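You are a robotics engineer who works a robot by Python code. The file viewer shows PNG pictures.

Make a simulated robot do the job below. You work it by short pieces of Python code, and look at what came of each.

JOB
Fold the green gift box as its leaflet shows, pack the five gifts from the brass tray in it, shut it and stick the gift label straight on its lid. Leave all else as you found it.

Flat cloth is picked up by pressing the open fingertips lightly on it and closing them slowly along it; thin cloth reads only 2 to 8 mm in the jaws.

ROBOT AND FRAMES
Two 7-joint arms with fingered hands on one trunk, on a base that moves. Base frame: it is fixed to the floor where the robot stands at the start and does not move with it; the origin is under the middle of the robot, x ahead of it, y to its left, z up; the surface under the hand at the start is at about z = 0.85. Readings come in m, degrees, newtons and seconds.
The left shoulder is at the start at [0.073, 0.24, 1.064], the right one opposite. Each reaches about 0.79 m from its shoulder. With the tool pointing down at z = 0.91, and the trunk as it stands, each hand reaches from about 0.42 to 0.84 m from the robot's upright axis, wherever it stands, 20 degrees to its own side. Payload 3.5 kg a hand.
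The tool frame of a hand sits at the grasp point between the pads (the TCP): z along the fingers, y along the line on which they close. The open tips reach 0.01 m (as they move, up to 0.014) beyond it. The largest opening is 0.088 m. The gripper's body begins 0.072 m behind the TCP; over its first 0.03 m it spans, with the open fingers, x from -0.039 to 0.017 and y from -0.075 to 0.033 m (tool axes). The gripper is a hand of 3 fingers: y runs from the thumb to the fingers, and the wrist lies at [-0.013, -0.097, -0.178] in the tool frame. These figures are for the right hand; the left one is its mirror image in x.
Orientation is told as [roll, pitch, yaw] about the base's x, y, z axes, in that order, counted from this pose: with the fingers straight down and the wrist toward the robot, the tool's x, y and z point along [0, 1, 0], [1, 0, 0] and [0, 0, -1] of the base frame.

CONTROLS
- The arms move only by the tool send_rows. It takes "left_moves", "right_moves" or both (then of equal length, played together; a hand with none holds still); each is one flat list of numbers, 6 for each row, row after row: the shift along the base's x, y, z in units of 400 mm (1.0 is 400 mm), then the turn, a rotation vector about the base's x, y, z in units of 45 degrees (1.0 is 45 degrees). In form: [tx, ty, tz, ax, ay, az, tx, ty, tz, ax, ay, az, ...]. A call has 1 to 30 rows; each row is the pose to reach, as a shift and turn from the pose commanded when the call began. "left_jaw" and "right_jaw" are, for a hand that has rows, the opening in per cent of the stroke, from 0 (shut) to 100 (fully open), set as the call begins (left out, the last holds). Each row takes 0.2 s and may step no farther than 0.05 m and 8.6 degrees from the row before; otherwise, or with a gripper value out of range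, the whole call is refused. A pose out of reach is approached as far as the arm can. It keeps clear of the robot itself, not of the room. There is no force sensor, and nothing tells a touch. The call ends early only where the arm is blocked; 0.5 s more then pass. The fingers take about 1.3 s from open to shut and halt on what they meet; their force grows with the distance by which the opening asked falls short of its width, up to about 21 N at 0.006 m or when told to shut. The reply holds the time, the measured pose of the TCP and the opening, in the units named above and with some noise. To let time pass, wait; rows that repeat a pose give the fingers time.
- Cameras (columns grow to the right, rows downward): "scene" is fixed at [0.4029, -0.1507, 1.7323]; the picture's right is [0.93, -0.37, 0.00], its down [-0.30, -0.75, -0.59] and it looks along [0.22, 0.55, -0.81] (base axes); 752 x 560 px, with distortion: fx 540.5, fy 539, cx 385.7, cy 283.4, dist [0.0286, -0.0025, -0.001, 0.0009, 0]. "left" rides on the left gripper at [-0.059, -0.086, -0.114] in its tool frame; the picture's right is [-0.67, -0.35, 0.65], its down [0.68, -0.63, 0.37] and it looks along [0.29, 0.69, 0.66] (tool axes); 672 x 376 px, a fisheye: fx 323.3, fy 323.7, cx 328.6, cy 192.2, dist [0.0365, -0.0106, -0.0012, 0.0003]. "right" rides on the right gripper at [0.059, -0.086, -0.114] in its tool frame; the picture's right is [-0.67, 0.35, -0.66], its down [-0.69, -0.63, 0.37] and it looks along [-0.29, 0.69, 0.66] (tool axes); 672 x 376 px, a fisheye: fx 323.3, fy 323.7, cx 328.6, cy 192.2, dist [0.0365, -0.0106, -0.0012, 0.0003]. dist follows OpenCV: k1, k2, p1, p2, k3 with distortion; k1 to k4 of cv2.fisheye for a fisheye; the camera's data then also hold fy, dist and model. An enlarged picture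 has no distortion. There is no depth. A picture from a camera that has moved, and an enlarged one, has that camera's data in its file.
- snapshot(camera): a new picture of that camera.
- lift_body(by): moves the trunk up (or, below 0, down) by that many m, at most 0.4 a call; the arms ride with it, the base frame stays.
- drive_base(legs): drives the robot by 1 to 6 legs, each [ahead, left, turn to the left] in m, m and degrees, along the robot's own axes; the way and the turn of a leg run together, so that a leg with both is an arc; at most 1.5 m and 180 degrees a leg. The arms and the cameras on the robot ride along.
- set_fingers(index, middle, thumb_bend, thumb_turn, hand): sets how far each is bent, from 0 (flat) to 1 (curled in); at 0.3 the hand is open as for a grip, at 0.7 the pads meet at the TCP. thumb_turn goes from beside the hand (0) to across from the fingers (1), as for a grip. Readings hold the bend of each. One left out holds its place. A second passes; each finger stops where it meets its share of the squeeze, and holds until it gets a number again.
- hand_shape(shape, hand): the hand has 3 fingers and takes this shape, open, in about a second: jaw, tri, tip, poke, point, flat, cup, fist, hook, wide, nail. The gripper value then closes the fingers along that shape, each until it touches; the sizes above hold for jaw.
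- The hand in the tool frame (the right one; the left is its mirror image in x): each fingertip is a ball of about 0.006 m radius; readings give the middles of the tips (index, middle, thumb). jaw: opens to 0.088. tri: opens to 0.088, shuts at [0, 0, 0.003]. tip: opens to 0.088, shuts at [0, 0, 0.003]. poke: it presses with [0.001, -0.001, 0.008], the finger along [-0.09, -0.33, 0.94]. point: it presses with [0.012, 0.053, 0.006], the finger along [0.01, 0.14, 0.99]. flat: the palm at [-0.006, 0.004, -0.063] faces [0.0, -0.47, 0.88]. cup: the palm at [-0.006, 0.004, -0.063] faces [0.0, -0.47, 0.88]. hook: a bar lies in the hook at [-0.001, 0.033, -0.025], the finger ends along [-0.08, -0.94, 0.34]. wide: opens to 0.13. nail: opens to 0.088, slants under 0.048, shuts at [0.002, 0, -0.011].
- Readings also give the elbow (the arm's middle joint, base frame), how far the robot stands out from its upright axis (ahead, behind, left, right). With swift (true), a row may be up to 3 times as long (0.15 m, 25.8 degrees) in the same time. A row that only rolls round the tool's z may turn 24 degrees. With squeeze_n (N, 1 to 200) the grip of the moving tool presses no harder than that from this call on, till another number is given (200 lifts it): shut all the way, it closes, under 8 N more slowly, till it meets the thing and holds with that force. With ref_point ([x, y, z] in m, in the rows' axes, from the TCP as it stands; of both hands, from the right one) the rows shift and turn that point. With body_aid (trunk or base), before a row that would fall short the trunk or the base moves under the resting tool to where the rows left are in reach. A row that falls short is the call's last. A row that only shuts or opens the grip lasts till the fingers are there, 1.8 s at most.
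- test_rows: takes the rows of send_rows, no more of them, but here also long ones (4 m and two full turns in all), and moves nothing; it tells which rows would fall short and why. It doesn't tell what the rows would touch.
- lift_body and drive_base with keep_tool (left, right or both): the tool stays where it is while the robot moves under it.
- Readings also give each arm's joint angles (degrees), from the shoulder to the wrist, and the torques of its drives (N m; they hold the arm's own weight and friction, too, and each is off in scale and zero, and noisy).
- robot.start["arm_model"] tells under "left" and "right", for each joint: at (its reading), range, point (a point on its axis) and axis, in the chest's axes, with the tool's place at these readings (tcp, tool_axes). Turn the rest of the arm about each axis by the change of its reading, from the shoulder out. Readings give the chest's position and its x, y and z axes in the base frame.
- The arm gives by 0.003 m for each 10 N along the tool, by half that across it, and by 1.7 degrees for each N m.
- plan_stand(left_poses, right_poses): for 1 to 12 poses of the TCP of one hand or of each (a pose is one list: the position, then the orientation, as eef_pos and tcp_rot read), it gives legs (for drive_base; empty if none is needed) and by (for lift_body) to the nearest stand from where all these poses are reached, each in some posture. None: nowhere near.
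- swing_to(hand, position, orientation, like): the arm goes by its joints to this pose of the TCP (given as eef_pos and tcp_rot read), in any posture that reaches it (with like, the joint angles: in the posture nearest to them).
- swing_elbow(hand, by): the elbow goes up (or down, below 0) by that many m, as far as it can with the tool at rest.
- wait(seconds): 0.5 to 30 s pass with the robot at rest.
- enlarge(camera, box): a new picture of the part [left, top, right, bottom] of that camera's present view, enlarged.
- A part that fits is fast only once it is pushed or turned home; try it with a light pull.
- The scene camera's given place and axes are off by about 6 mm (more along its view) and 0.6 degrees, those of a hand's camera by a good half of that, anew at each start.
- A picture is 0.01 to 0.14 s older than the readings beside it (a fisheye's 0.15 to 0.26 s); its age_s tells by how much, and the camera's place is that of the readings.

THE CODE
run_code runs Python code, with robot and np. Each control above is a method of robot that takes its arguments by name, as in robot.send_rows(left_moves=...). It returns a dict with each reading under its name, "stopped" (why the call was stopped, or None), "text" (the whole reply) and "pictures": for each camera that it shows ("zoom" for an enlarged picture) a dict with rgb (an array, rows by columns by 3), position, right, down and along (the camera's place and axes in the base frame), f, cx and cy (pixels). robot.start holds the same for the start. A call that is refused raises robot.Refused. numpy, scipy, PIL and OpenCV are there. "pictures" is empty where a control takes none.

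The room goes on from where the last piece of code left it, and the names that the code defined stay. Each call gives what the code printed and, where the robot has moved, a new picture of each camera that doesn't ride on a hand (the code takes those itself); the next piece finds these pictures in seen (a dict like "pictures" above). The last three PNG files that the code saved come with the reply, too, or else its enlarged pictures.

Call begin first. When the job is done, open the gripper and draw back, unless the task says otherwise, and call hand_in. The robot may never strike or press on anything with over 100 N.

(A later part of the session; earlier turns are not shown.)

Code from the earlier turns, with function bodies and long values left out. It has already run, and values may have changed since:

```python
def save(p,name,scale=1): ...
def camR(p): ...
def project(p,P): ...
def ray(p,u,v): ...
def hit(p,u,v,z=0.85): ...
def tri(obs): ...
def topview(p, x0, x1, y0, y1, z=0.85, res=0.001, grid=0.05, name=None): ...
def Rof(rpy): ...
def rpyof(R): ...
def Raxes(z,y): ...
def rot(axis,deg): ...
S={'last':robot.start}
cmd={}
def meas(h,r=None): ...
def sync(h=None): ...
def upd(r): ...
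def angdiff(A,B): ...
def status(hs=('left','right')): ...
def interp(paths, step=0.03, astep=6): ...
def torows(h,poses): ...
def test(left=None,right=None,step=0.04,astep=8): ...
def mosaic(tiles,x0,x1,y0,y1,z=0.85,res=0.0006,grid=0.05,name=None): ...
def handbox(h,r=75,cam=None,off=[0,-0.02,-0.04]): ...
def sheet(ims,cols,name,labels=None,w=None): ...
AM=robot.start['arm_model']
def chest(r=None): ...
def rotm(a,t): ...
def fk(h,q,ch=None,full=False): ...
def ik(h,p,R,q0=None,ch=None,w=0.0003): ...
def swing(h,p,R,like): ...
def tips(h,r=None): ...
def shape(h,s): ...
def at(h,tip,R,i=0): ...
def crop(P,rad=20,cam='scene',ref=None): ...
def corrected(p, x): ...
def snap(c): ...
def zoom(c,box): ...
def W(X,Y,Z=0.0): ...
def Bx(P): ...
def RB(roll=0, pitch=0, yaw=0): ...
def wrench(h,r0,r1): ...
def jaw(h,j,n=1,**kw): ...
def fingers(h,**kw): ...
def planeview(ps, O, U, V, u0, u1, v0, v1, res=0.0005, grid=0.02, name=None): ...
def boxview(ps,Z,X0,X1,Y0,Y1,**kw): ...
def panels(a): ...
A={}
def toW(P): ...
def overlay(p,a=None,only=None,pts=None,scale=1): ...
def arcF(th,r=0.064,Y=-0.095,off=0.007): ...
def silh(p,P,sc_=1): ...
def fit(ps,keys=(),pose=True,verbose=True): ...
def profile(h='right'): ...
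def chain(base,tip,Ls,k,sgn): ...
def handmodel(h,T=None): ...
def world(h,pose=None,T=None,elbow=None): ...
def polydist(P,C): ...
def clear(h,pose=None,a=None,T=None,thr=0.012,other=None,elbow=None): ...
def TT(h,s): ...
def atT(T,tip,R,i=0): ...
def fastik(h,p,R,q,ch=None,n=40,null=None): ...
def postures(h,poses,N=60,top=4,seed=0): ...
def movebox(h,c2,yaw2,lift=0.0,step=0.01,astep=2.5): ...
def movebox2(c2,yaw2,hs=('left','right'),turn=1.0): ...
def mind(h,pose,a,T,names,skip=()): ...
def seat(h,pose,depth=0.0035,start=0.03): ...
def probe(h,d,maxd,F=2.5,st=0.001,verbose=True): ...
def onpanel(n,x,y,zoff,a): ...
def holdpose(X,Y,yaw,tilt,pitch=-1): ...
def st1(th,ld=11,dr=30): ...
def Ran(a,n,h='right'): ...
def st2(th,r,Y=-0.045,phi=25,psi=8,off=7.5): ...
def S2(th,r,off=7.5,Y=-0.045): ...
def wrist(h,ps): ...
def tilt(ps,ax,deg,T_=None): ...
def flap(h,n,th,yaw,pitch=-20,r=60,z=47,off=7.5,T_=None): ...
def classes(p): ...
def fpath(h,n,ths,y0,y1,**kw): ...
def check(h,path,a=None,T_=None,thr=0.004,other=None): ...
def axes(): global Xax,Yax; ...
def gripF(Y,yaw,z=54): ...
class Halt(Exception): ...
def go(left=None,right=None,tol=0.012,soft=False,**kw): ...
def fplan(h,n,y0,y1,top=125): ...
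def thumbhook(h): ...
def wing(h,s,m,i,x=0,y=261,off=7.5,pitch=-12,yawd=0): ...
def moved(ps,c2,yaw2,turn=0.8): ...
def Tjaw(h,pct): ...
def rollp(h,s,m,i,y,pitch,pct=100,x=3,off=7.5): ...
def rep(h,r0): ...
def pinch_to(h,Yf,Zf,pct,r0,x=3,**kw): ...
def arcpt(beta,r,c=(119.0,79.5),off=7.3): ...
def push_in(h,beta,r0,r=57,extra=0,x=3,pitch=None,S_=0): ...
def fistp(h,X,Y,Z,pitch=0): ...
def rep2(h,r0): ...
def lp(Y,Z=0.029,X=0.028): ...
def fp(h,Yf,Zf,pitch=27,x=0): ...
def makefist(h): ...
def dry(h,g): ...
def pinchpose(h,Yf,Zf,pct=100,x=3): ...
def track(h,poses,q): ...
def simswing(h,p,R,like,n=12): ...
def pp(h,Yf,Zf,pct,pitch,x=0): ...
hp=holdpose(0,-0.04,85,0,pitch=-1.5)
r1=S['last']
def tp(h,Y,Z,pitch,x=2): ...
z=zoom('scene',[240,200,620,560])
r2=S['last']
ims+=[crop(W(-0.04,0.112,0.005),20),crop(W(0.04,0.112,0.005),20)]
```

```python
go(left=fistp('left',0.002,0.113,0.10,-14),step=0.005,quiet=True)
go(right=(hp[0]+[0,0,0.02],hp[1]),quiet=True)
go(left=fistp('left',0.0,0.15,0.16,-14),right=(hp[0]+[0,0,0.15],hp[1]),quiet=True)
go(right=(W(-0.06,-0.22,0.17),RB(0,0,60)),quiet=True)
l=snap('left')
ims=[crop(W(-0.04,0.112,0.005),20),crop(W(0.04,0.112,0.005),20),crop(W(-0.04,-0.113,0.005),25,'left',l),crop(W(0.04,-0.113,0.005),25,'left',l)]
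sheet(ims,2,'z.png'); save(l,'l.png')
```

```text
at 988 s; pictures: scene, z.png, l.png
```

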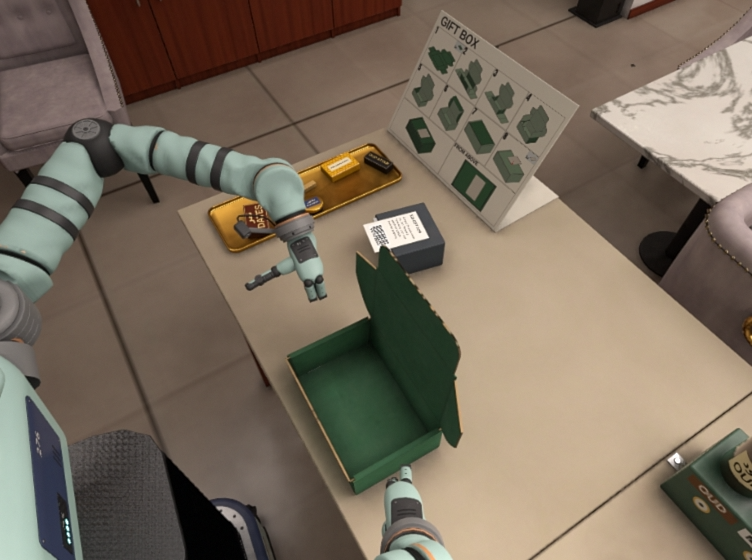

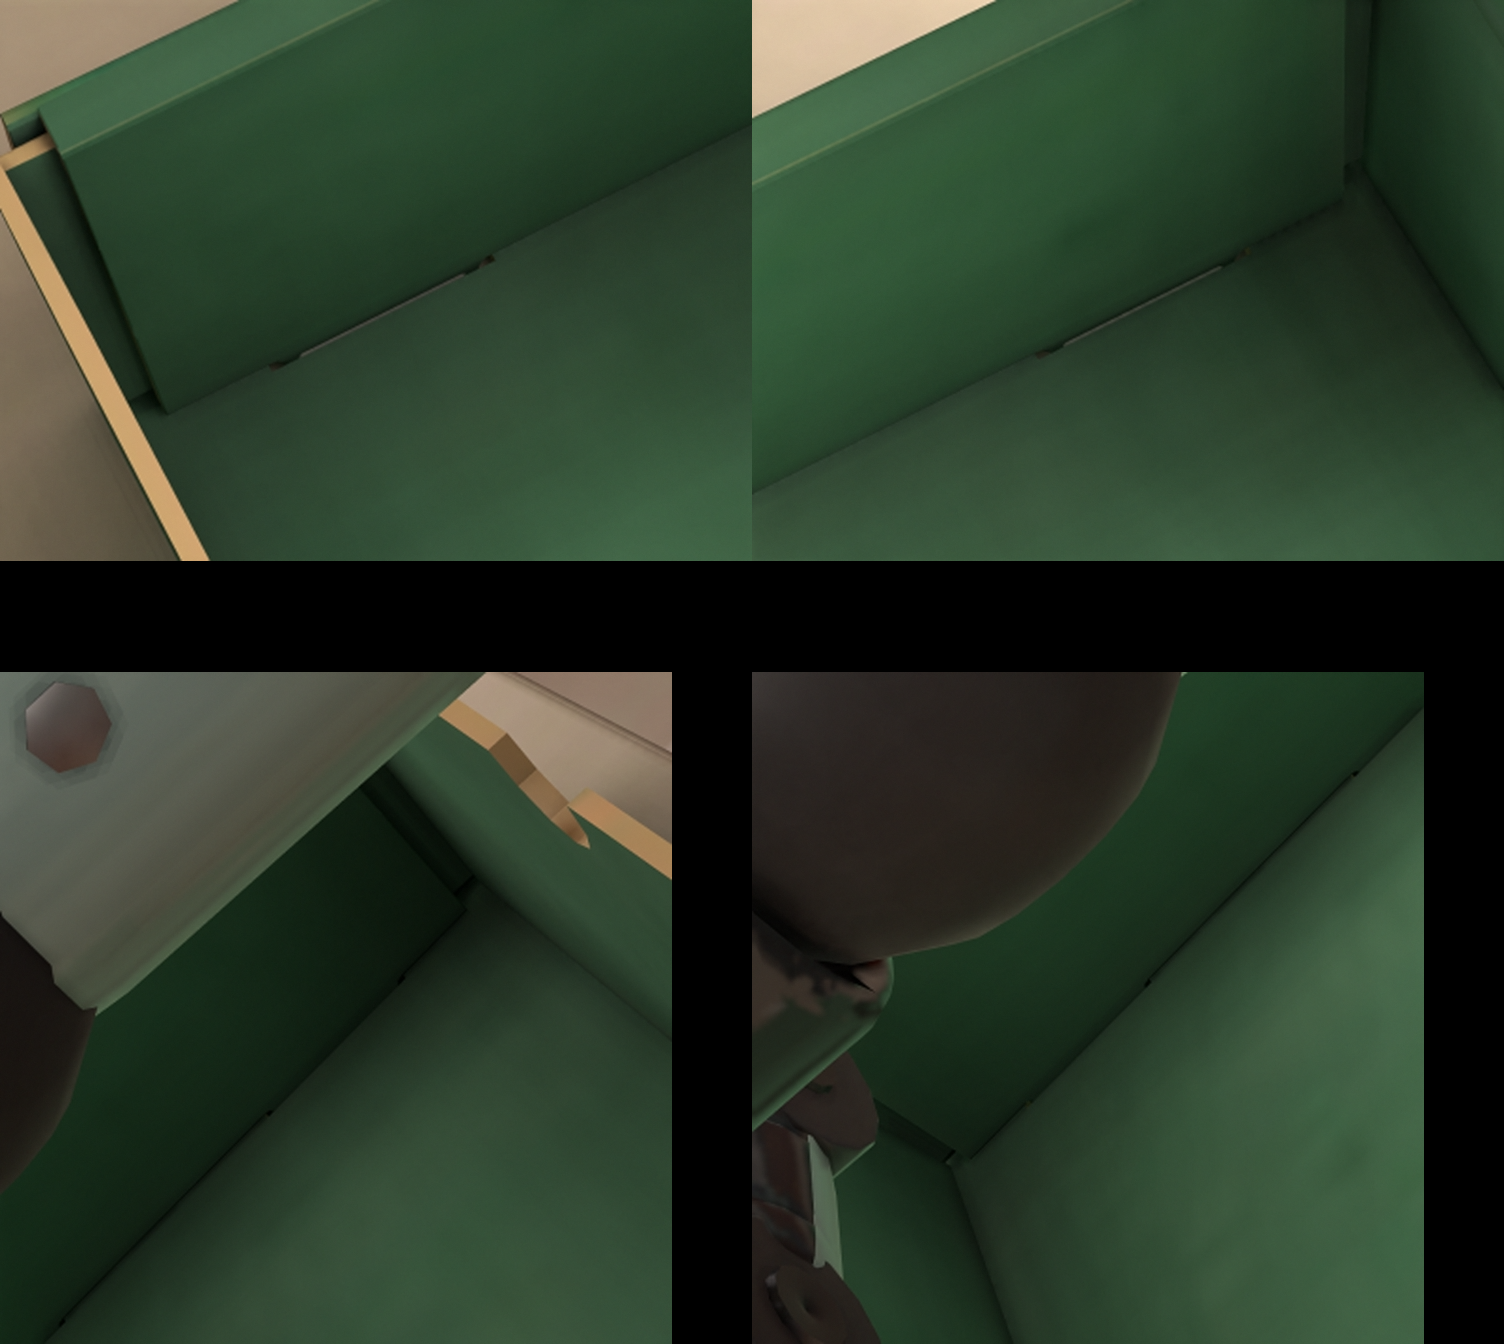

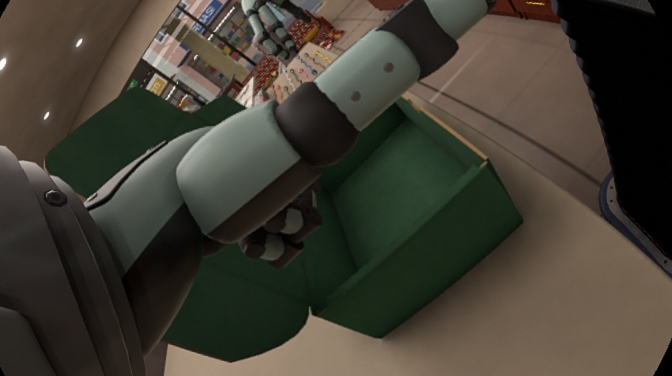

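```python
shape('left','jaw')
go(left=(W(-0.08,0.25,0.22),RB(0,-5,-70)),right=fistp('right',0.0,-0.15,0.16,-14),quiet=True)
r_=snap('right')
ims=[crop(W(-0.04,0.113,0.005),25,'right',r_),crop(W(0.04,0.113,0.005),25,'right',r_)]
sheet(ims,2,'z.png')
go(right=(W(-0.10,-0.25,0.2),RB(0,0,50)),quiet=True)
status()
```

```text
left pos [0.3882 0.4381 1.0707] rpy [ -0.3  -5.2 -62.4] err mm [-1.1 -3.2  0.7] deg 0.4 w 0.0823 q [102 103 -81 119 -64  63 127] el [0.09 0.68 1.23]
right pos [ 0.4329 -0.0549  1.0493] rpy [ 0.   0.  57.4] err mm [-2.3  2.1 -0.7] deg 0.1 w 0.0824 q [ 75  97 -50 122 131 -67  10] el [ 0.19 -0.35  1.2 ]
at 993 s; pictures: scene, z.png
```

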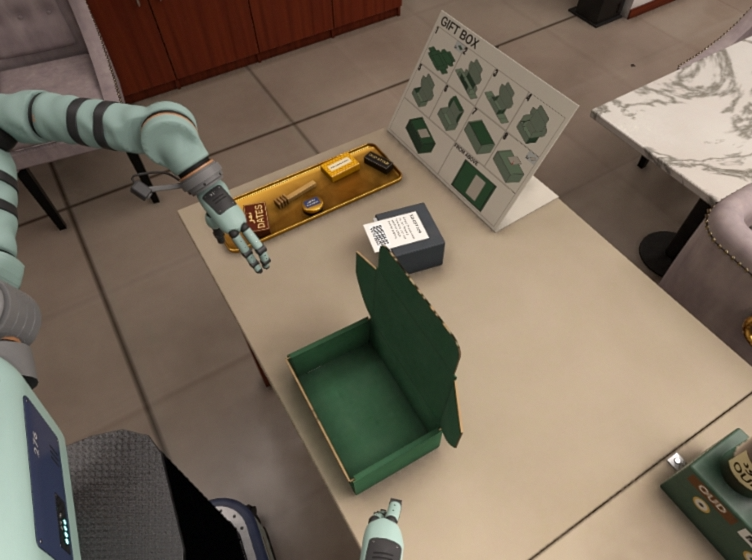

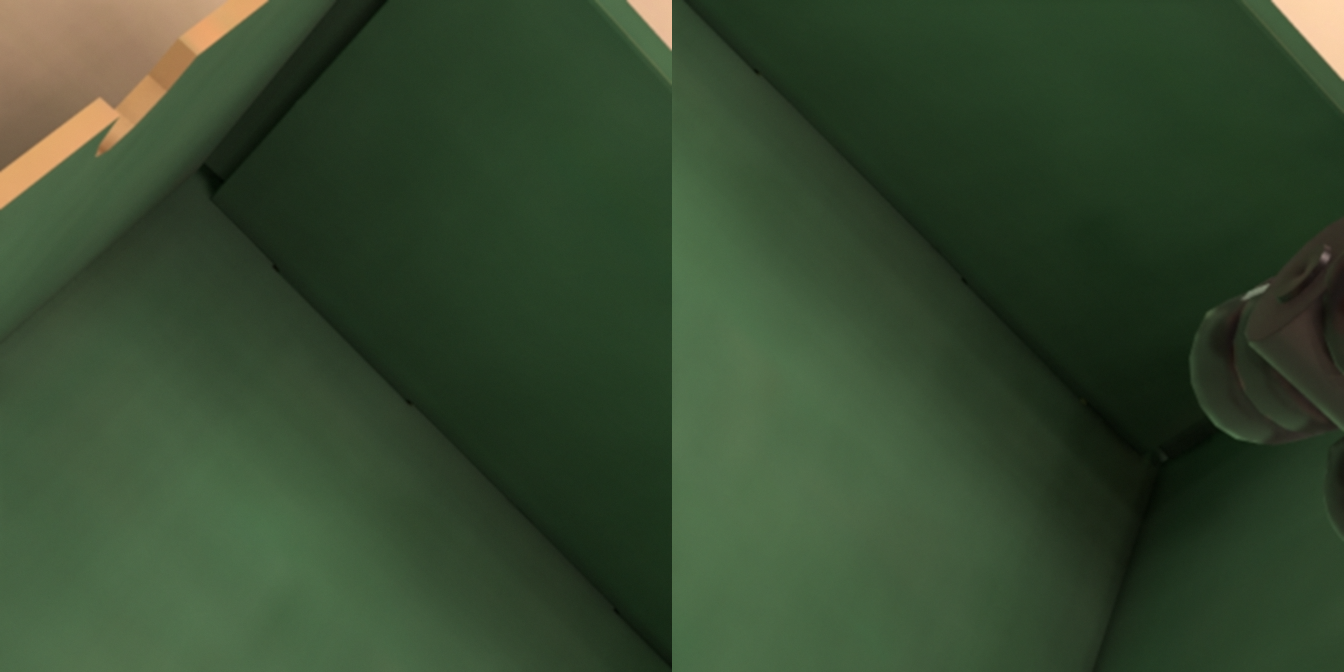

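```python
go(left=(W(-0.10,0.17,0.22),RB(0,-5,-62)),quiet=True)
g1=zoom('scene',[195,175,305,258]); g2=zoom('scene',[262,160,352,228]); g3=zoom('scene',[312,130,408,202])
lf=zoom('scene',[380,0,600,240])
sheet([g1,g2,g3,lf],2,'z.png')
```

```text
at 994 s; pictures: scene, z.png
```

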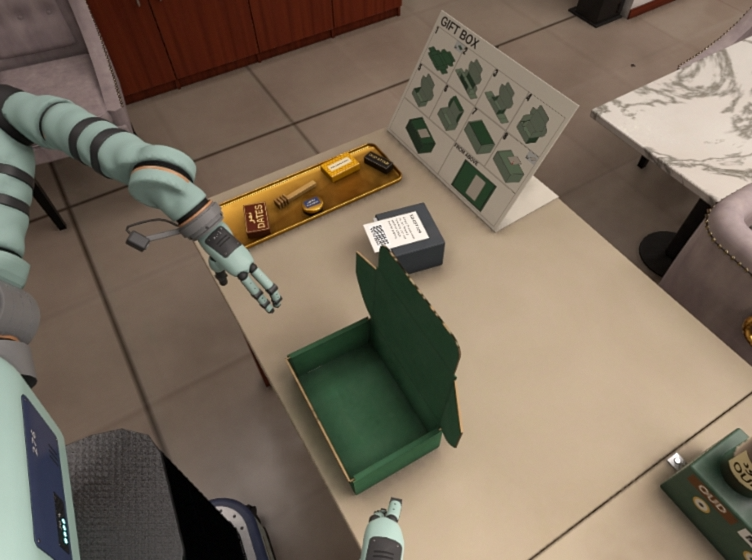

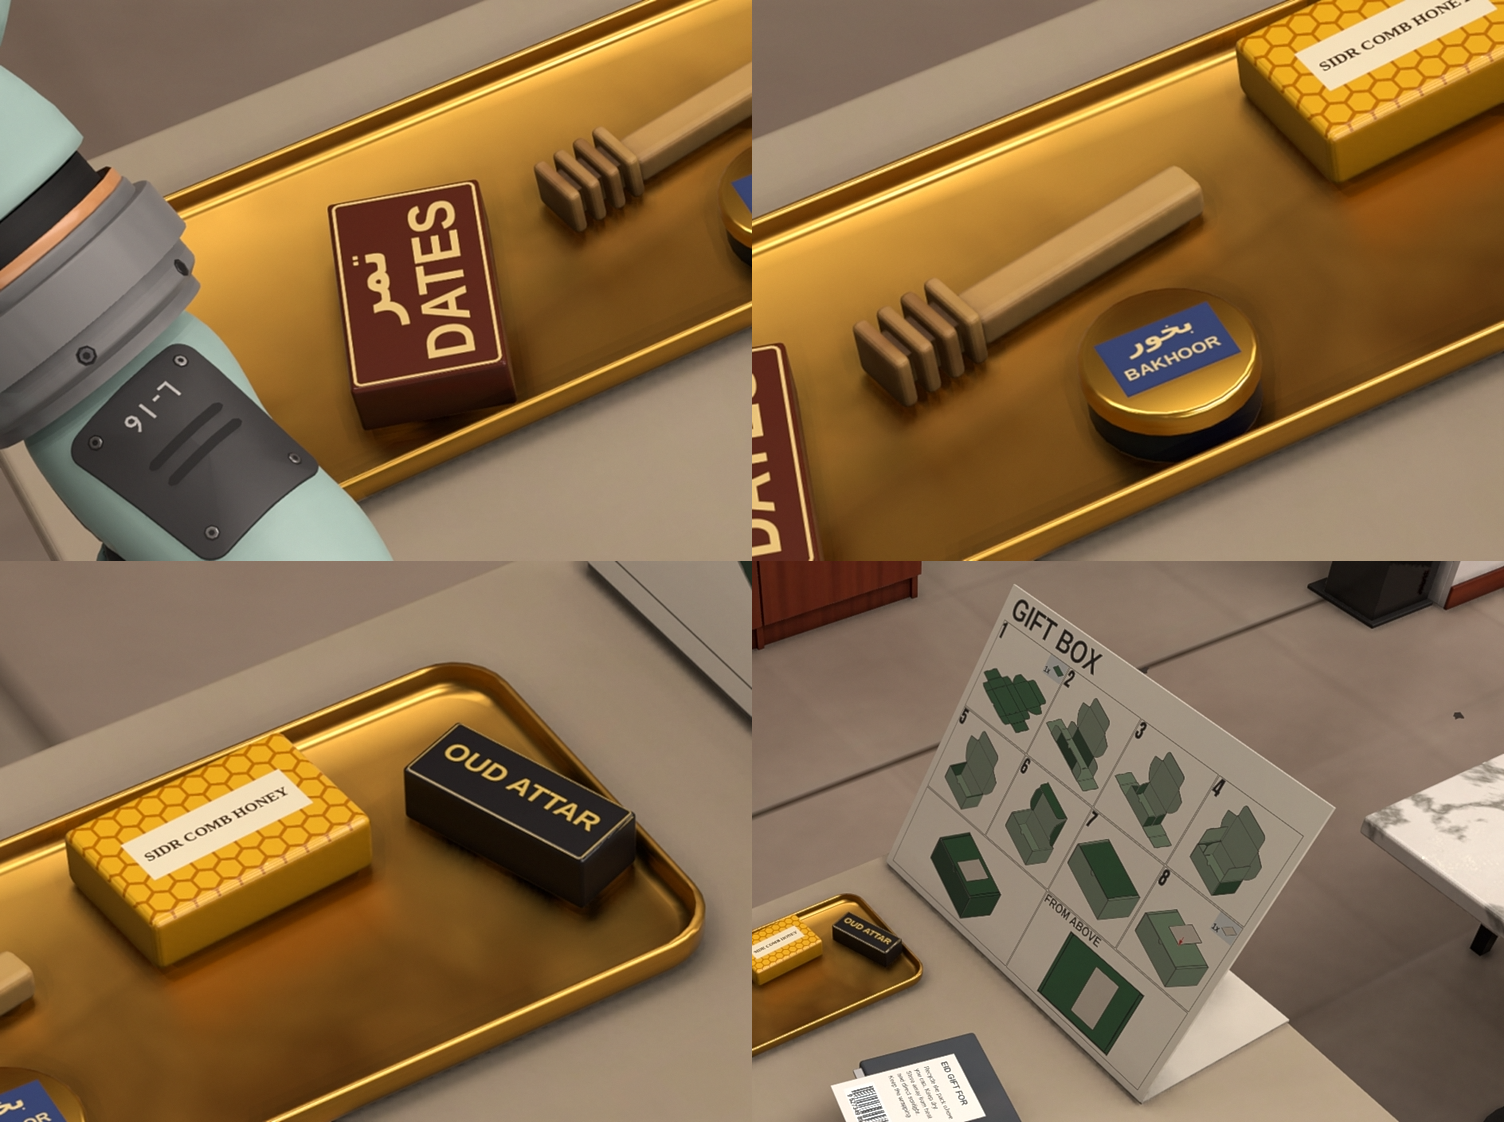

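```python
def height(p,top,bot,z0=0.852):
    Pb=hit(p,*bot,z0); best=min(np.arange(0.005,0.09,0.0005),key=lambda h:np.linalg.norm(project(p,Pb+[0,0,h])-np.array(top))); return best
def rect(p,tops,z):
    P=np.array([hit(p,u,v,z) for u,v in tops]); c=P.mean(0); e1=(P[1]-P[0]+P[2]-P[3])/2; e2=(P[3]-P[0]+P[2]-P[1])/2
    print('c',np.round(c,4),'e1 %.1f @%.1f  e2 %.1f @%.1f'%(np.linalg.norm(e1)*1e3,np.degrees(np.arctan2(e1[1],e1[0])),np.linalg.norm(e2)*1e3,np.degrees(np.arctan2(e2[1],e2[0])))); return P
h_=height(g1,(355,392),(363,430)); print('dates h',h_); Pd=rect(g1,[(328,206),(478,180),(510,366),(355,392)],0.852+h_)
h_=height(g3,(157,369),(163,407)); print('honey h',h_); Ph=rect(g3,[(66,279),(282,168),(372,263),(157,369)],0.852+h_)
h_=height(g3,(583,304),(583,347)); print('oud h',h_); Po=rect(g3,[(405,206),(458,162),(634,254),(583,304)],0.852+h_)
h_=height(g2,(424,418),(428,463)); print('bak h',h_,hit(g2,418,352,0.852+h_),np.linalg.norm(hit(g2,330,365,0.852+h_)-hit(g2,508,345,0.852+h_)))
h_=height(g2,(155,365),(160,406)); print('dipper head h',h_,hit(g2,101,325,0.852+h_),hit(g2,155,365,0.852+h_),hit(g2,178,280,0.852+h_),hit(g2,232,325,0.852+h_))
print('handle',hit(g2,420,168,0.868),hit(g2,450,192,0.868),hit(g2,210,290,0.868),hit(g2,235,315,0.868))
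print('tray',hit(g3,440,104,0.862),hit(g3,703,360,0.862),hit(g2,400,480,0.862),hit(g1,450,440,0.862),hit(g1,400,115,0.862))
topview(snap('scene'),0.3,0.95,0.35,0.9,z=0.862,res=0.0007,name='top.png')
```

```text
dates h 0.017999999999999988
c [0.4397 0.6997 0.87  ] e1 49.3 @-8.6  e2 84.3 @-97.5
honey h 0.015499999999999993
c [0.6655 0.7933 0.8675] e1 79.7 @15.4  e2 50.8 @-76.2
oud h 0.01749999999999999
c [0.7556 0.7728 0.8695] e1 26.4 @31.4  e2 69.5 @-60.1
bak h 0.01749999999999999 [0.5661 0.6963 0.8695] 0.04836967557977548
dipper head h 0.015499999999999993 [0.489  0.7405 0.8675] [0.4987 0.7203 0.8675] [0.5132 0.7493 0.8675] [0.5223 0.7271 0.8675]
handle [0.5883 0.766  0.868 ] [0.5933 0.7536 0.868 ] [0.5203 0.7417 0.868 ] [0.5241 0.7299 0.868 ]
tray [0.757  0.8455 0.862 ] [0.7891 0.7067 0.862 ] [0.5489 0.6601 0.862 ] [0.4333 0.6382 0.862 ] [0.4534 0.786  0.862 ]
at 994 s; pictures: top.png
```

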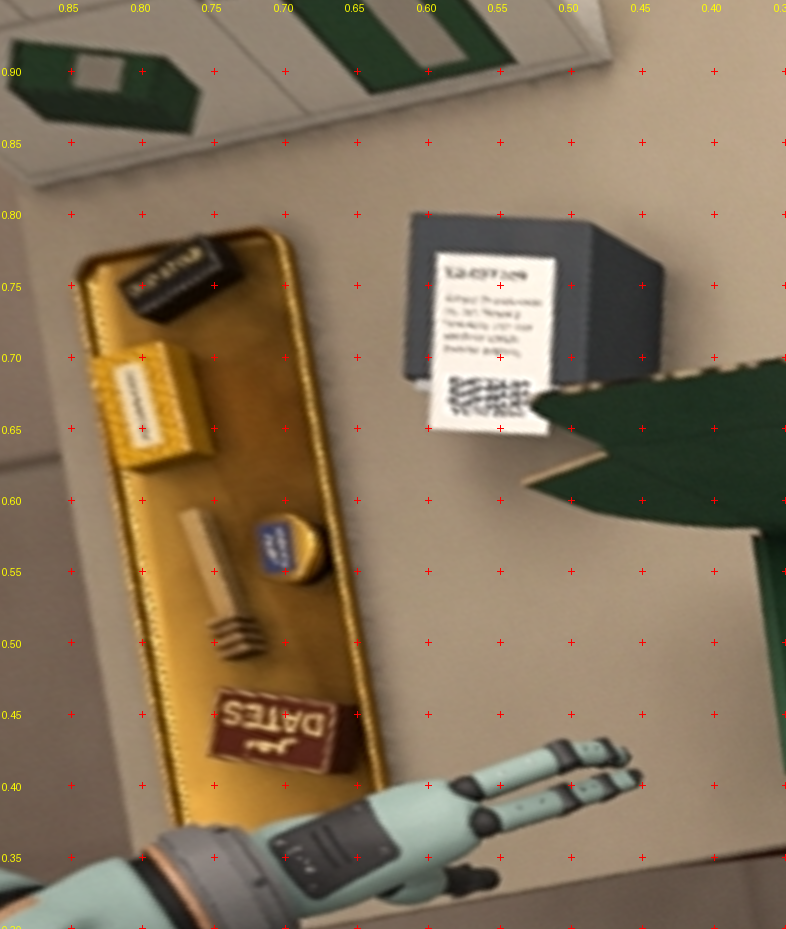

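```python
sc_=snap('scene')
print('table leg foot',hit(sc_,268,387,0.0))
def chest_at(x,y,hd,dz=0):
    c,C=chest(); b=S['last']['robot x, y, heading']; Rz=rot([0,0,1],hd-b[2])
    return Rz@(c-[b[0],b[1],0])+[x,y,dz],Rz@C
def post2(h,poses,ch,N=40,top=2,seed=0,verbose=True):
    rng=np.random.default_rng(seed); rg=np.array(AM[h]['range']); out=[]
    for k in range(N):
        q=np.array([rng.uniform(0,140),rng.uniform(10,100),rng.uniform(-120,20),rng.uniform(60,120),rng.uniform(-140,140),rng.uniform(-100,100),rng.uniform(-150,150)])
        qs=[];m=1e9
        for p,R in poses:
            q,e=fastik(h,p,R,q,ch)
            if e>0.001: break
            qs.append(q); E=fk(h,q,ch,full=True)[2][3]
            mm=np.minimum(q-rg[:,0],rg[:,1]-q); mm[3]=min(q[3]-10,140-q[3]); mm[5]=min(125-abs(q[5]),abs(q[5])+15); mm[1]=min(mm[1],q[1]+5,130-q[1])
            m=min(m,mm.min(),(E[2]-0.90)*600 if E[0]>0.25 else 99)
        else: out.append((m,qs))
    out.sort(key=lambda x:-x[0])
    if verbose:
        if not out: print('   none')
        for m,qs in out[:top]: print('   margin %d'%m,[np.round(q).astype(int).tolist() for q in qs])
    return out
picks={'dates':([0.44,0.70,0.865],-8.6),'dipper':([0.54,0.743,0.862],-71),'bak':([0.566,0.696,0.862],10),'honey':([0.666,0.793,0.862],-76),'oud':([0.756,0.773,0.862],31)}
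for st in ((0.04,0.42,9.5),(0.03,0.50,9.5)):
    ch=chest_at(*st); print(st,np.round(fk('left',[0]*7,ch,full=True)[2][1],3))
    for n,(p_,y_) in picks.items():
        print(n); post2('left',[(np.array(p_),Rof([0,0,y_])),(np.array(p_)+[-0.03,-0.1,0.17],Rof([0,0,(y_-82)/2])),(W(0.02,0,0.013),RB(0,0,-90))],ch,N=25,top=1)
```

```text
table leg foot [0.3194 0.7462 0.    ]
(0.04, 0.42, 9.5) [0.056 0.664 1.122]
dates
   margin -7 [[74, 82, -82, 132, 57, -60, 87], [103, 83, -77, 134, 109, -58, 40], [96, -12, -73, 36, 116, -59, -18]]
dipper
   margin -6 [[87, 67, -95, 81, -56, 56, 92], [110, 71, -94, 97, -60, 65, 111], [105, -12, -94, 36, -65, 49, 129]]
bak
   margin -6 [[116, 53, -130, 105, 60, -43, 116], [136, 61, -124, 108, 122, -30, 22], [101, -12, -86, 36, 130, -53, -22]]
honey
   none
oud
   none
(0.03, 0.5, 9.5) [0.046 0.744 1.122]
dates
   none
dipper
   none
bak
   none
honey
   none
oud
   none
at 994 s; pictures: none, as the robot has not moved
```

```python
def bestq(h,pose,ch=None,fam=-1,N=30,seed=0):
    o=[x for x in post2(h,[pose],ch,N=N,seed=seed,verbose=False) if fam==0 or np.sign(x[1][0][5])==fam]
    return (round(o[0][0]),np.round(o[0][1][0]).astype(int)) if o else None
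for st in ((0.02,0.47,9.5),(0.01,0.50,20)):
    ch=chest_at(*st); print(st)
    for n,(p_,y_) in picks.items(): print(' ',n,bestq('left',(np.array(p_),Rof([0,0,y_])),ch))
for st in ((-0.014,0.158,4),(0.03,0.15,7),(0.03,0.2,0)):
    ch=chest_at(*st); print(st)
    for X,Y,y_ in ((0.02,-0.06,-90),(0.02,0.06,-90),(-0.03,0,0),(0.03,0.05,-45)): print(' ',X,Y,y_,bestq('left',(W(X,Y,0.013),RB(0,0,y_)),ch))
```

```text
(0.02, 0.47, 9.5)
  dates (12, array([  31,   37,  -21,  128,   67, -112,   67]))
  dipper (39, array([ 65,  55, -52,  79, 125, -76, -32]))
  bak (40, array([ 75,  51, -69, 100,  67, -83,  97]))
  honey None
  oud None
(0.01, 0.5, 20)
  dates (24, array([  52,   34,  -44,  116,   65, -101,   72]))
  dipper (38, array([ 76,  33, -56,  61, 123, -81, -34]))
  bak (35, array([ 83,  30, -73,  83,  68, -80,  91]))
  honey None
  oud None
(-0.014, 0.158, 4)
  0.02 -0.06 -90 (25, array([ 98,  31, -96,  70, 139, -45, -34]))
  0.02 0.06 -90 (46, array([ 66,  42, -51,  83, 115, -79, -20]))
  -0.03 0 0 (32, array([ 105,   34, -102,  108,   76,  -85,  138]))
  0.03 0.05 -45 (41, array([ 66,  45, -56,  99,  76, -70,  44]))
(0.03, 0.15, 7)
  0.02 -0.06 -90 (32, array([100,  32, -98,  82, 132, -39, -28]))
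  0.02 0.06 -90 (46, array([ 64,  43, -50,  93, 112, -79, -15]))
  -0.03 0 0 (25, array([ 107,   32, -104,  115,   76,  -88,  145]))
  0.03 0.05 -45 (33, array([ 53,  36, -40, 107,  73, -88,  43]))
(0.03, 0.2, 0)
  0.02 -0.06 -90 (40, array([ 97,  35, -95,  85, 120, -38, -13]))
  0.02 0.06 -90 (41, array([ 57,  42, -42,  99, 104, -83,  -5]))
  -0.03 0 0 (19, array([ 105,   31, -101,  115,   82,  -96,  153]))
  0.03 0.05 -45 (29, array([ 52,  37, -41, 111,  70, -91,  54]))
at 994 s; pictures: none, as the robot has not moved
```

```python
for st in ((0.025,0.47,-20),(0.025,0.48,-10)):
    ch=chest_at(*st); print(st)
    for n in ('honey','oud'):
        p_,y_=picks[n]; print(' ',n,bestq('left',(np.array(p_),Rof([0,0,y_])),ch),bestq('left',(np.array(p_),Rof([0,0,y_])),ch,fam=1))
for st in ((-0.04,0.42,9.5),(0.0,0.40,9.5)):
    ch=chest_at(*st); print(st)
    for n in ('dates','dipper','bak'):
        p_,y_=picks[n]; print(' ',n,bestq('left',(np.array(p_),Rof([0,0,y_])),ch))
def placeclear(X,Y,yaw,w,pitch=0,Z=0.015):
    ps=(W(X/1000,Y/1000,Z),RB(0,pitch,yaw)); T=Tjaw('left',(w+8)/88*100)
    s=clear('left',ps,None,T,thr=0.012); return ' '.join(x for x in s.split() if not x.startswith(('base','table')))
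A.update(SL=90,ML=90,IL=90)
for n,X,Y,yaw,w in (('dipper',-30,-35,0,14),('dates',27,-58,-90,49),('dates',27,-62,-90,49),('honey',29,5,-90,51),('oud',-18,58,-90,26),('bak',44,62,-60,48),('bak',40,58,-45,48),('bak',-25,58,-45,48),('oud',35,58,-90,26)):
    print(n,X,Y,yaw,placeclear(X,Y,yaw,w))
```

```text
(0.025, 0.47, -20)
  honey (18, array([  33,   63,    4,   59,  125, -107,  -39])) (46, array([ 49,  84, -54,  60, -66,  78,  75]))
  oud (45, array([ 53,  73, -46,  74,  71, -80,  93])) (30, array([  79,   79,  -91,   74, -134,   62, -115]))
(0.025, 0.48, -10)
  honey (23, array([ 60,  64, -45,  50, 141, -89, -51])) (40, array([  85,   69, -104,   50,  -41,   73,   67]))
  oud (43, array([ 67,  55, -51,  61,  66, -82,  88])) (36, array([  89,   60,  -99,   61, -128,   61, -118]))
(-0.04, 0.42, 9.5)
  dates (27, array([ 40,  50, -27, 113,  70, -91,  58]))
  dipper (33, array([ 70,  43, -43,  48, 128, -92, -44]))
  bak (56, array([ 85,  51, -83,  82,  72, -63,  83]))
(0.0, 0.4, 9.5)
  dates (19, array([ 33,  55, -23, 121,  71, -90,  58]))
  dipper (35, array([ 64,  52, -43,  63, 129, -89, -40]))
  bak (46, array([ 73,  57, -68,  94,  68, -73,  83]))
dipper -30 -35 0 F/th1:11
dates 27 -58 -90 Lid/wrist:4 IR/idx1:6 IR/idx2:6 IR/mid1:6 IR/mid2:6 IR/idx3:8 IR/mid3:8 BR/idx1:11 BR/idx2:11 BR/mid1:11 BR/mid2:11
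dates 27 -62 -90 IR/idx1:2 IR/idx2:2 IR/mid1:2 IR/mid2:2 IR/idx3:4 IR/mid3:4 Lid/wrist:4 BR/idx1:7 BR/idx2:7 BR/mid1:7 BR/mid2:7 BR/idx3:9 BR/mid3:9 SR/idx1:10 SR/idx2:10 SR/mid1:10 SR/mid2:10 SR/idx3:12 SR/mid3:12
honey 29 5 -90 Lid/wrist:2 DL/wrist:3
oud -18 58 -90 IL/th1:11
bak 44 62 -60 B/mid1:-1 B/mid2:-1 B/mid3:0 Lid/mid1:6 Lid/palm:7 B/palm:8 IL/th2:9 IL/th3:9 IL/th1:9
bak 40 58 -45 B/mid1:-4 B/mid2:-4 B/mid3:-3 Lid/mid1:6 B/idx1:7 B/idx2:7 B/idx3:7 Lid/palm:9 B/palm:10
bak -25 58 -45 
oud 35 58 -90 DL/wrist:-4 Lid/wrist:1 IL/th1:11
at 994 s; pictures: none, as the robot has not moved
```

```python
pr=(np.array([0.30,-0.25,1.05]),Rof([0,0,0]))
print(test(right=pr))
go(right=pr)
go(left=(np.array([0.42,0.53,1.12]),Rof([0,0,-55])))
tgt=(np.array([0.45,0.50,1.10]),Rof([0,0,-35]))
b=bestq('left',tgt); print(b)
simswing('left',*tgt,b[1])
```

```text
every row is in reach
right fingertips at the last pose, as now bent (base frame): [[0.347, -0.244, 1.047], [0.349, -0.259, 1.047], [0.249, -0.249, 1.05]]
right pos [ 0.3018 -0.2495  1.0505] rpy [-0.3  1.  -0.2] err mm [1.8 0.5 0.5] deg 1.1 w 0.0824 q [106 148 -92 143 112 -70  42] el [-0.07 -0.33  1.21]
left pos [0.418  0.5276 1.1177] rpy [ -0.4  -0.4 -54.9] err mm [-2.  -2.4 -2.3] deg 0.6 w 0.0823 q [ 92 101 -70 100 -72  81 118] el [0.1  0.68 1.25]
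(31, array([100,  98, -80, 107, 133, -66,   9]))
target [100  98 -80 107 133 -66   9] 2.3740947294630633e-05
[0.42 0.52 1.12] [0.1  0.68 1.25] 
[0.44 0.48 1.15] [0.1  0.68 1.25] 
[0.46 0.45 1.19] [0.1  0.68 1.25] 
[0.49 0.44 1.23] [0.1  0.68 1.25] 
[0.51 0.45 1.27] [0.1  0.68 1.25] 
[0.54 0.47 1.28] [0.1  0.68 1.25] 
[0.56 0.5  1.28] [0.1  0.68 1.25] 
[0.57 0.52 1.25] [0.11 0.67 1.25] 
[0.56 0.53 1.21] [0.11 0.67 1.25] 
[0.54 0.53 1.16] [0.11 0.67 1.25] 
[0.5  0.52 1.12] [0.11 0.67 1.25] 
[0.45 0.5  1.1 ] [0.11 0.67 1.25]
at 999 s; pictures: scene
```

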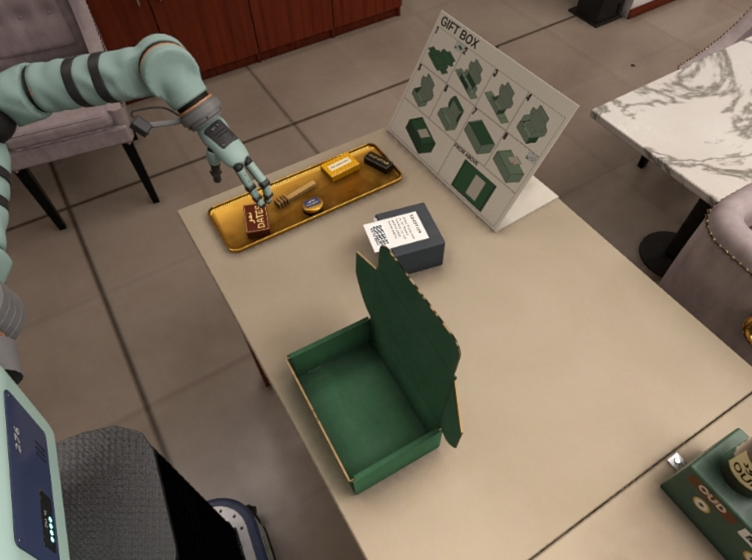

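```python
go(right=(np.array([0.37,-0.33,1.08]),Rof([0,0,10])))
swing('left',*tgt,b[1])
def drive_to(x,y,hd,order='tm',keep=None):
    bx,by,bh=S['last']['robot x, y, heading']; d=np.array([x-bx,y-by,0.]); legs=[]
    if order=='tm':
        if abs(hd-bh)>0.7: legs.append([0,0,hd-bh]); bh=hd
        v=rot([0,0,1],-bh)@d if bh else d
        if np.linalg.norm(v)>0.004: legs.append([v[0],v[1],0])
    else:
        v=rot([0,0,1],-bh)@d if bh else d
        if np.linalg.norm(v)>0.004: legs.append([v[0],v[1],0])
        if abs(hd-bh)>0.7: legs.append([0,0,hd-bh])
    if not legs: return
    kw={'keep_tool':keep} if keep else {}
    r=upd(robot.drive_base(legs=[[float(a) for a in l] for l in legs],**kw)); sync()
    print('base',r['robot x, y, heading'],r['stopped'])
    if r['stopped']: raise Halt('drive stopped')
drive_to(-0.02,0.42,9.5)
status()
```

```text
right pos [ 0.3013 -0.2495  1.0506] rpy [-0.2  1.2 -0.3] err mm [-68.7  80.5 -29.4] deg 10.4 w 0.0824 q [106 148 -92 143 112 -70  42] el [-0.07 -0.33  1.21]
SHORT ['right'] ['right hand out of reach, approached as far as the arm can: row 1 (row 1: joint 2, 4 at its end (1 is at the shoulder); short by 0.027 m and 3.0 degrees)']
right pos [ 0.3013 -0.2495  1.0506] rpy [-0.2  1.2 -0.3] err mm [-68.7  80.5 -29.4] deg 10.4 w 0.0824 q [106 148 -92 143 112 -70  42] el [-0.07 -0.33  1.21]
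Traceback (most recent call last):
  File "code138", line 2, in <module>
    go(right=(np.array([0.37,-0.33,1.08]),Rof([0,0,10])))
    ~~^^^^^^^^^^^^^^^^^^^^^^^^^^^^^^^^^^^^^^^^^^^^^^^^^^^
  File "code62", line 11, in go
    if not soft: raise Halt('move fell short')
                 ^^^^^^^^^^^^^^^^^^^^^^^^^^^^^
Halt: move fell short
at 1000 s; pictures: scene
```

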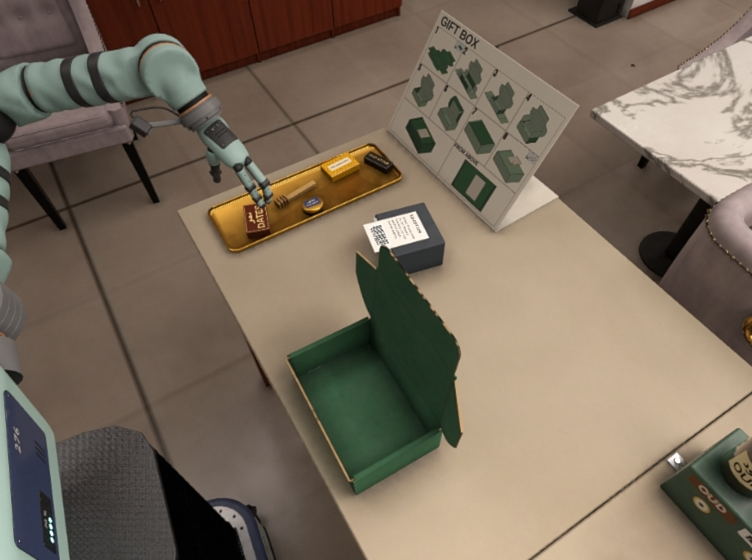

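```python
tr=(np.array([0.42,-0.27,1.08]),Rof([0,0,15]))
br=bestq('right',tr); print(br)
simswing('right',*tr,br[1],n=6)
```

```text
(30, array([-24,  93,  50, 110, 120, -81,  30]))
target [-24  93  50 110 120 -81  30] 3.4560887505977016e-05
[ 0.3  -0.25  1.05] [-0.07 -0.33  1.21] 
[ 0.34 -0.27  1.09] [-0.02 -0.33  1.28] 
[ 0.38 -0.24  1.1 ] [ 0.05 -0.34  1.3 ] 
[ 0.42 -0.2   1.08] [ 0.1  -0.35  1.27] 
[ 0.43 -0.2   1.07] [ 0.11 -0.37  1.22] 
[ 0.42 -0.27  1.08] [ 0.06 -0.38  1.18]
at 1000 s; pictures: none, as the robot has not moved
```

```python
q_,e_=fastik('right',*tr,[90,90,-65,110,115,-80,30]); print(q_,e_)
swing('right',*tr,q_)
swing('left',*tgt,b[1])
def drive_to(x,y,hd,order='tm',keep=None):
    bx,by,bh=S['last']['robot x, y, heading']; d=np.array([x-bx,y-by,0.]); legs=[]
    if order=='tm':
        if abs(hd-bh)>0.7: legs.append([0,0,hd-bh]); bh=hd
        v=rot([0,0,1],-bh)@d if bh else d
        if np.linalg.norm(v)>0.004: legs.append([v[0],v[1],0])
    else:
        v=rot([0,0,1],-bh)@d if bh else d
        if np.linalg.norm(v)>0.004: legs.append([v[0],v[1],0])
        if abs(hd-bh)>0.7: legs.append([0,0,hd-bh])
    if not legs: return
    kw={'keep_tool':keep} if keep else {}
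    r=upd(robot.drive_base(legs=[[float(a) for a in l] for l in legs],**kw)); sync()
    print('base',r['robot x, y, heading'],r['stopped'])
    if r['stopped']: raise Halt('drive stopped')
drive_to(-0.02,0.42,9.5)
status()
```

```text
[ 77.8136 124.4574 -69.1606 115.1965 128.1905 -56.9669  14.5146] 3.976492238458149e-06
right pos [ 0.4192 -0.2699  1.081 ] rpy [ 0.2  0.5 14.9] err mm [0. 0. 0.] deg 0.0 w 0.0824 q [ 82 125 -73 115 128 -58  15] el [ 0.05 -0.35  1.26]
left pos [0.4509 0.4999 1.1004] rpy [ -0.1   0.2 -35.1] err mm [0. 0. 0.] deg 0.0 w 0.0821 q [ 99  98 -77 107 133 -68  10] el [0.11 0.67 1.25]
base [-0.0241, 0.4292, 9.3] None
left pos [0.4088 0.8142 1.0991] rpy [ -0.1   0.2 -29.6] err mm [0. 0. 0.] deg 0.0 w 0.0821 q [ 99  98 -76 107 133 -68  10] el [0.06 0.95 1.25]
right pos [0.453  0.045  1.0796] rpy [ 0.1  0.3 20.4] err mm [0. 0. 0.] deg 0.0 w 0.0824 q [ 81 125 -71 115 129 -58  14] el [ 0.08 -0.07  1.27]
at 1008 s; pictures: scene
```

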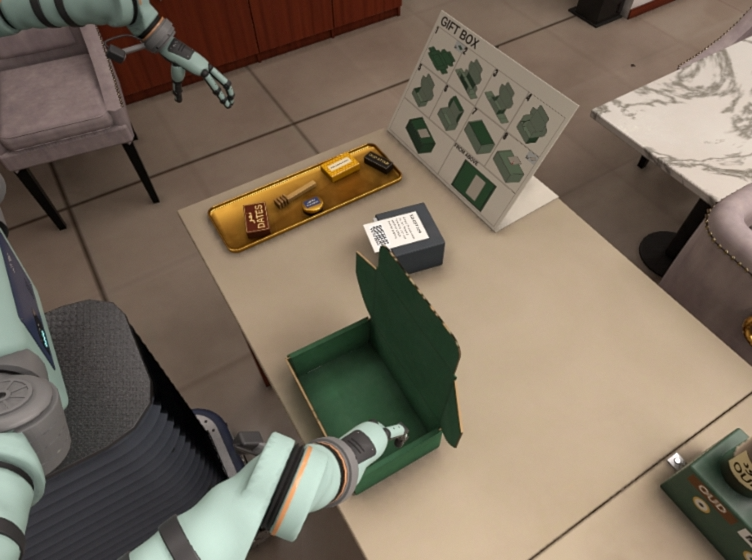

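```python
go(left=(np.array([0.46,0.74,0.97]),Rof([0,15,-40])),left_jaw=100)
v1=snap('left')
go(left=(np.array([0.62,0.76,0.98]),Rof([0,0,-30])))
v2=snap('left')
sheet([v1,v2],1,'z.png',w=1200)
```

```text
left pos [0.4597 0.7373 0.9714] rpy [  0.1  15.1 -40.1] err mm [-0.3 -2.7  1.4] deg 0.2 w 0.0821 q [ 93  72 -82  98 121 -70  14] el [0.18 0.92 1.21]
left pos [0.6197 0.7545 0.982 ] rpy [  0.2   0.  -30.1] err mm [-0.3 -5.5  2. ] deg 0.2 w 0.0821 q [ 89  52 -74  56 123 -63  -4] el [0.25 0.85 1.17]
at 1011 s; pictures: scene, z.png
```

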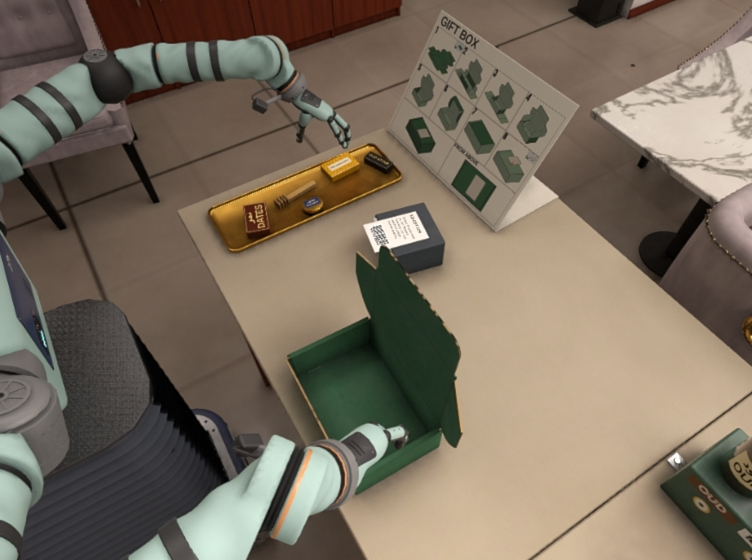

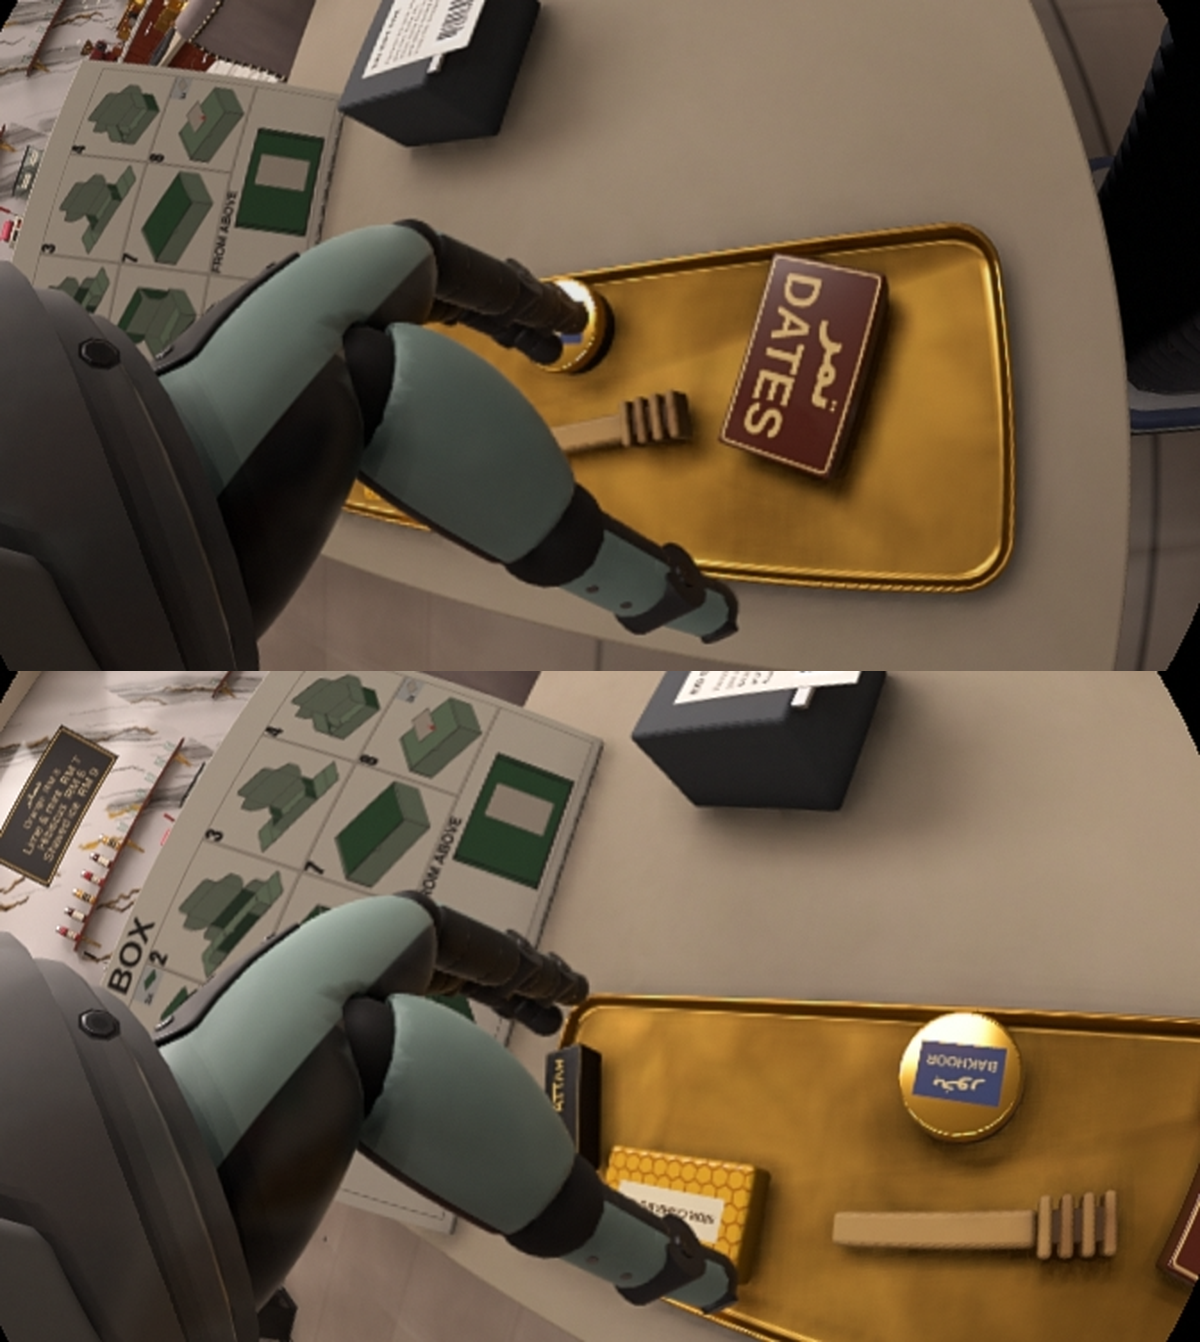

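```python
s=672/1200
def V1(u,v): return (v1,(u+0.5)*s-0.5,(v+0.5)*s-0.5)
def V2(u,v): return (v2,(u+0.5)*s-0.5,(v-671+0.5)*s-0.5)
def T_(*o):
    X,r=tri(o); print(np.round(X,4),np.round(r*1000,1)); return X
print('dates'); Pd=np.array([T_((g1,*a),V1(*b)) for a,b in (((328,206),(833,478)),((478,180),(720,440)),((510,366),(775,254)),((355,392),(886,275)))])
print(Pd.mean(0),np.degrees(np.arctan2(*(Pd[0]+Pd[1]-Pd[2]-Pd[3])[[1,0]])))
print('bak'); Pb=np.array([T_((g2,*a),V2(*b)) for a,b in (((342,346),(999,1107)),((472,302),(912,1097)),((490,350),(922,1040)),((356,397),(1007,1050)))]); print(Pb.mean(0))
print('dipper'); T_((g2,420,168),V2(835,1245)); T_((g2,450,192),V2(835,1213)); T_((g2,101,325),V2(1115,1254)); T_((g2,158,363),V2(1115,1192))
print('honey'); T_((g3,157,369),V2(757,1166)); T_((g3,372,263),V2(613,1146))
print('oud'); T_((g3,583,304),V2(581,1043))
print('tray',T_((g1,363,430),V1(889,290)))
topview(v2,0.45,0.80,0.64,0.86,z=0.869,res=0.0004,grid=0.02,name='top.png')
```

```text
dates
[0.4203 0.7427 0.8722] [0.3 0.3]
[0.4695 0.736  0.872 ] [0.1 0.1]
[0.4585 0.6543 0.8698] [0.  0.1]
[0.41  0.661 0.871] [0.1 0.1]
[0.4396 0.6985 0.8712] 82.55621489982583
bak
[0.5474 0.704  0.8718] [0.2 0.2]
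[0.584  0.7093 0.8686] [1.7 1.7]
[0.5844 0.6873 0.8722] [0.4 0.4]
[0.5478 0.6833 0.8732] [2.8 2.8]
[0.5659 0.696  0.8714]
dipper
[0.5905 0.7738 0.8608] [0.6 0.6]
[0.5959 0.7621 0.8603] [1. 1.]
[0.4887 0.7389 0.8691] [0.1 0.1]
[0.4979 0.7193 0.8694] [1.6 1.6]
honey
[0.6337 0.757  0.8697] [0.5 0.5]
[0.7102 0.7774 0.8703] [1.9 1.9]
oud
[0.7622 0.7348 0.8718] [1.6 1.6]
[0.4094 0.6619 0.852 ] [0.7 0.7]
tray [0.4094 0.6619 0.852 ]
at 1011 s; pictures: top.png
```

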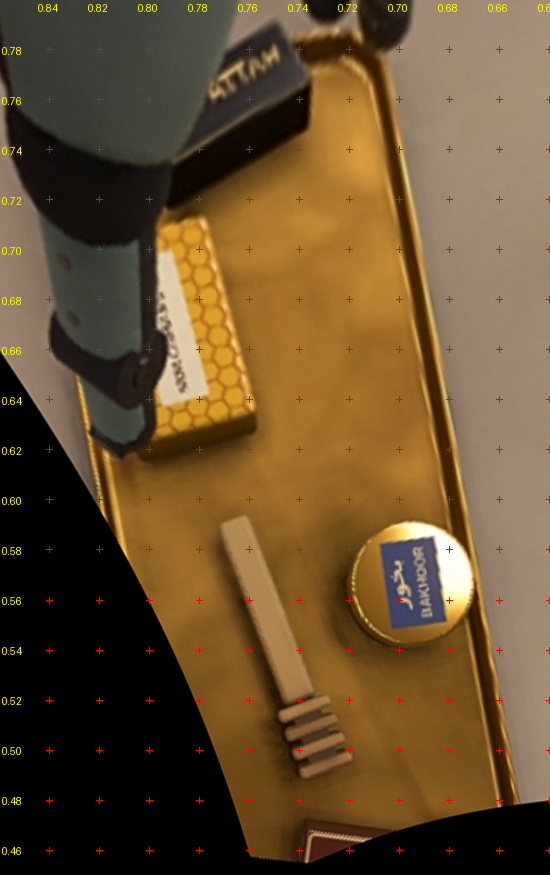

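```python
def avgpos(h,n=3):
    P=[meas(h)[0]]
    for i in range(n-1):
        upd(robot.wait(seconds=0.5)); P.append(meas(h)[0])
    return np.mean(P,0)
def trim(h,n=3):
    # make cmd agree with the measured pose (free air only)
    p=avgpos(h,n); e=p-cmd[h][0]; cmd[h]=(p,cmd[h][1]); return np.round(e*1000,1)
def tipz(pct): return Tjaw('left',pct)[:,2].mean()
Rb=Rof([0,0,5]); Pb_=np.array([0.566,0.696,0.8655])
go(left=(Pb_+[0,0,0.06],Rb),left_jaw=82); print(trim('left'))
go(left=(Pb_+[0,0,0.025],Rb),quiet=True); print(trim('left')); r0=S['last']
go(left=(Pb_,Rb),step=0.006); print(np.round(wrench('left',r0,S['last']),1),np.round(tips('left'),4))
l=snap('left'); sheet([l,crop(Pb_,30)],2,'z.png')
```

```text
left pos [0.5638 0.6934 0.9281] rpy [ 0.3 -0.2  4.7] err mm [-2.2 -2.6  2.6] deg 0.5 w 0.0723 q [100  56 -98  91  80 -57  82] el [0.25 0.86 1.2 ]
[-2.1 -2.5  2.6]
[ 1.5  1.1 -1.3]
left pos [0.5671 0.6951 0.8661] rpy [ 0.3 -0.2  4.7] err mm [ 1.1 -0.9  0.6] deg 0.5 w 0.0723 q [ 92  52 -99  86  70 -51  84] el [0.25 0.85 1.17]
[ 0.1 -0.3 -0. ] [[0.6082 0.6934 0.862 ]
 [0.6084 0.7079 0.862 ]
 [0.5239 0.6922 0.8637]]
at 1018 s; pictures: scene, z.png
```

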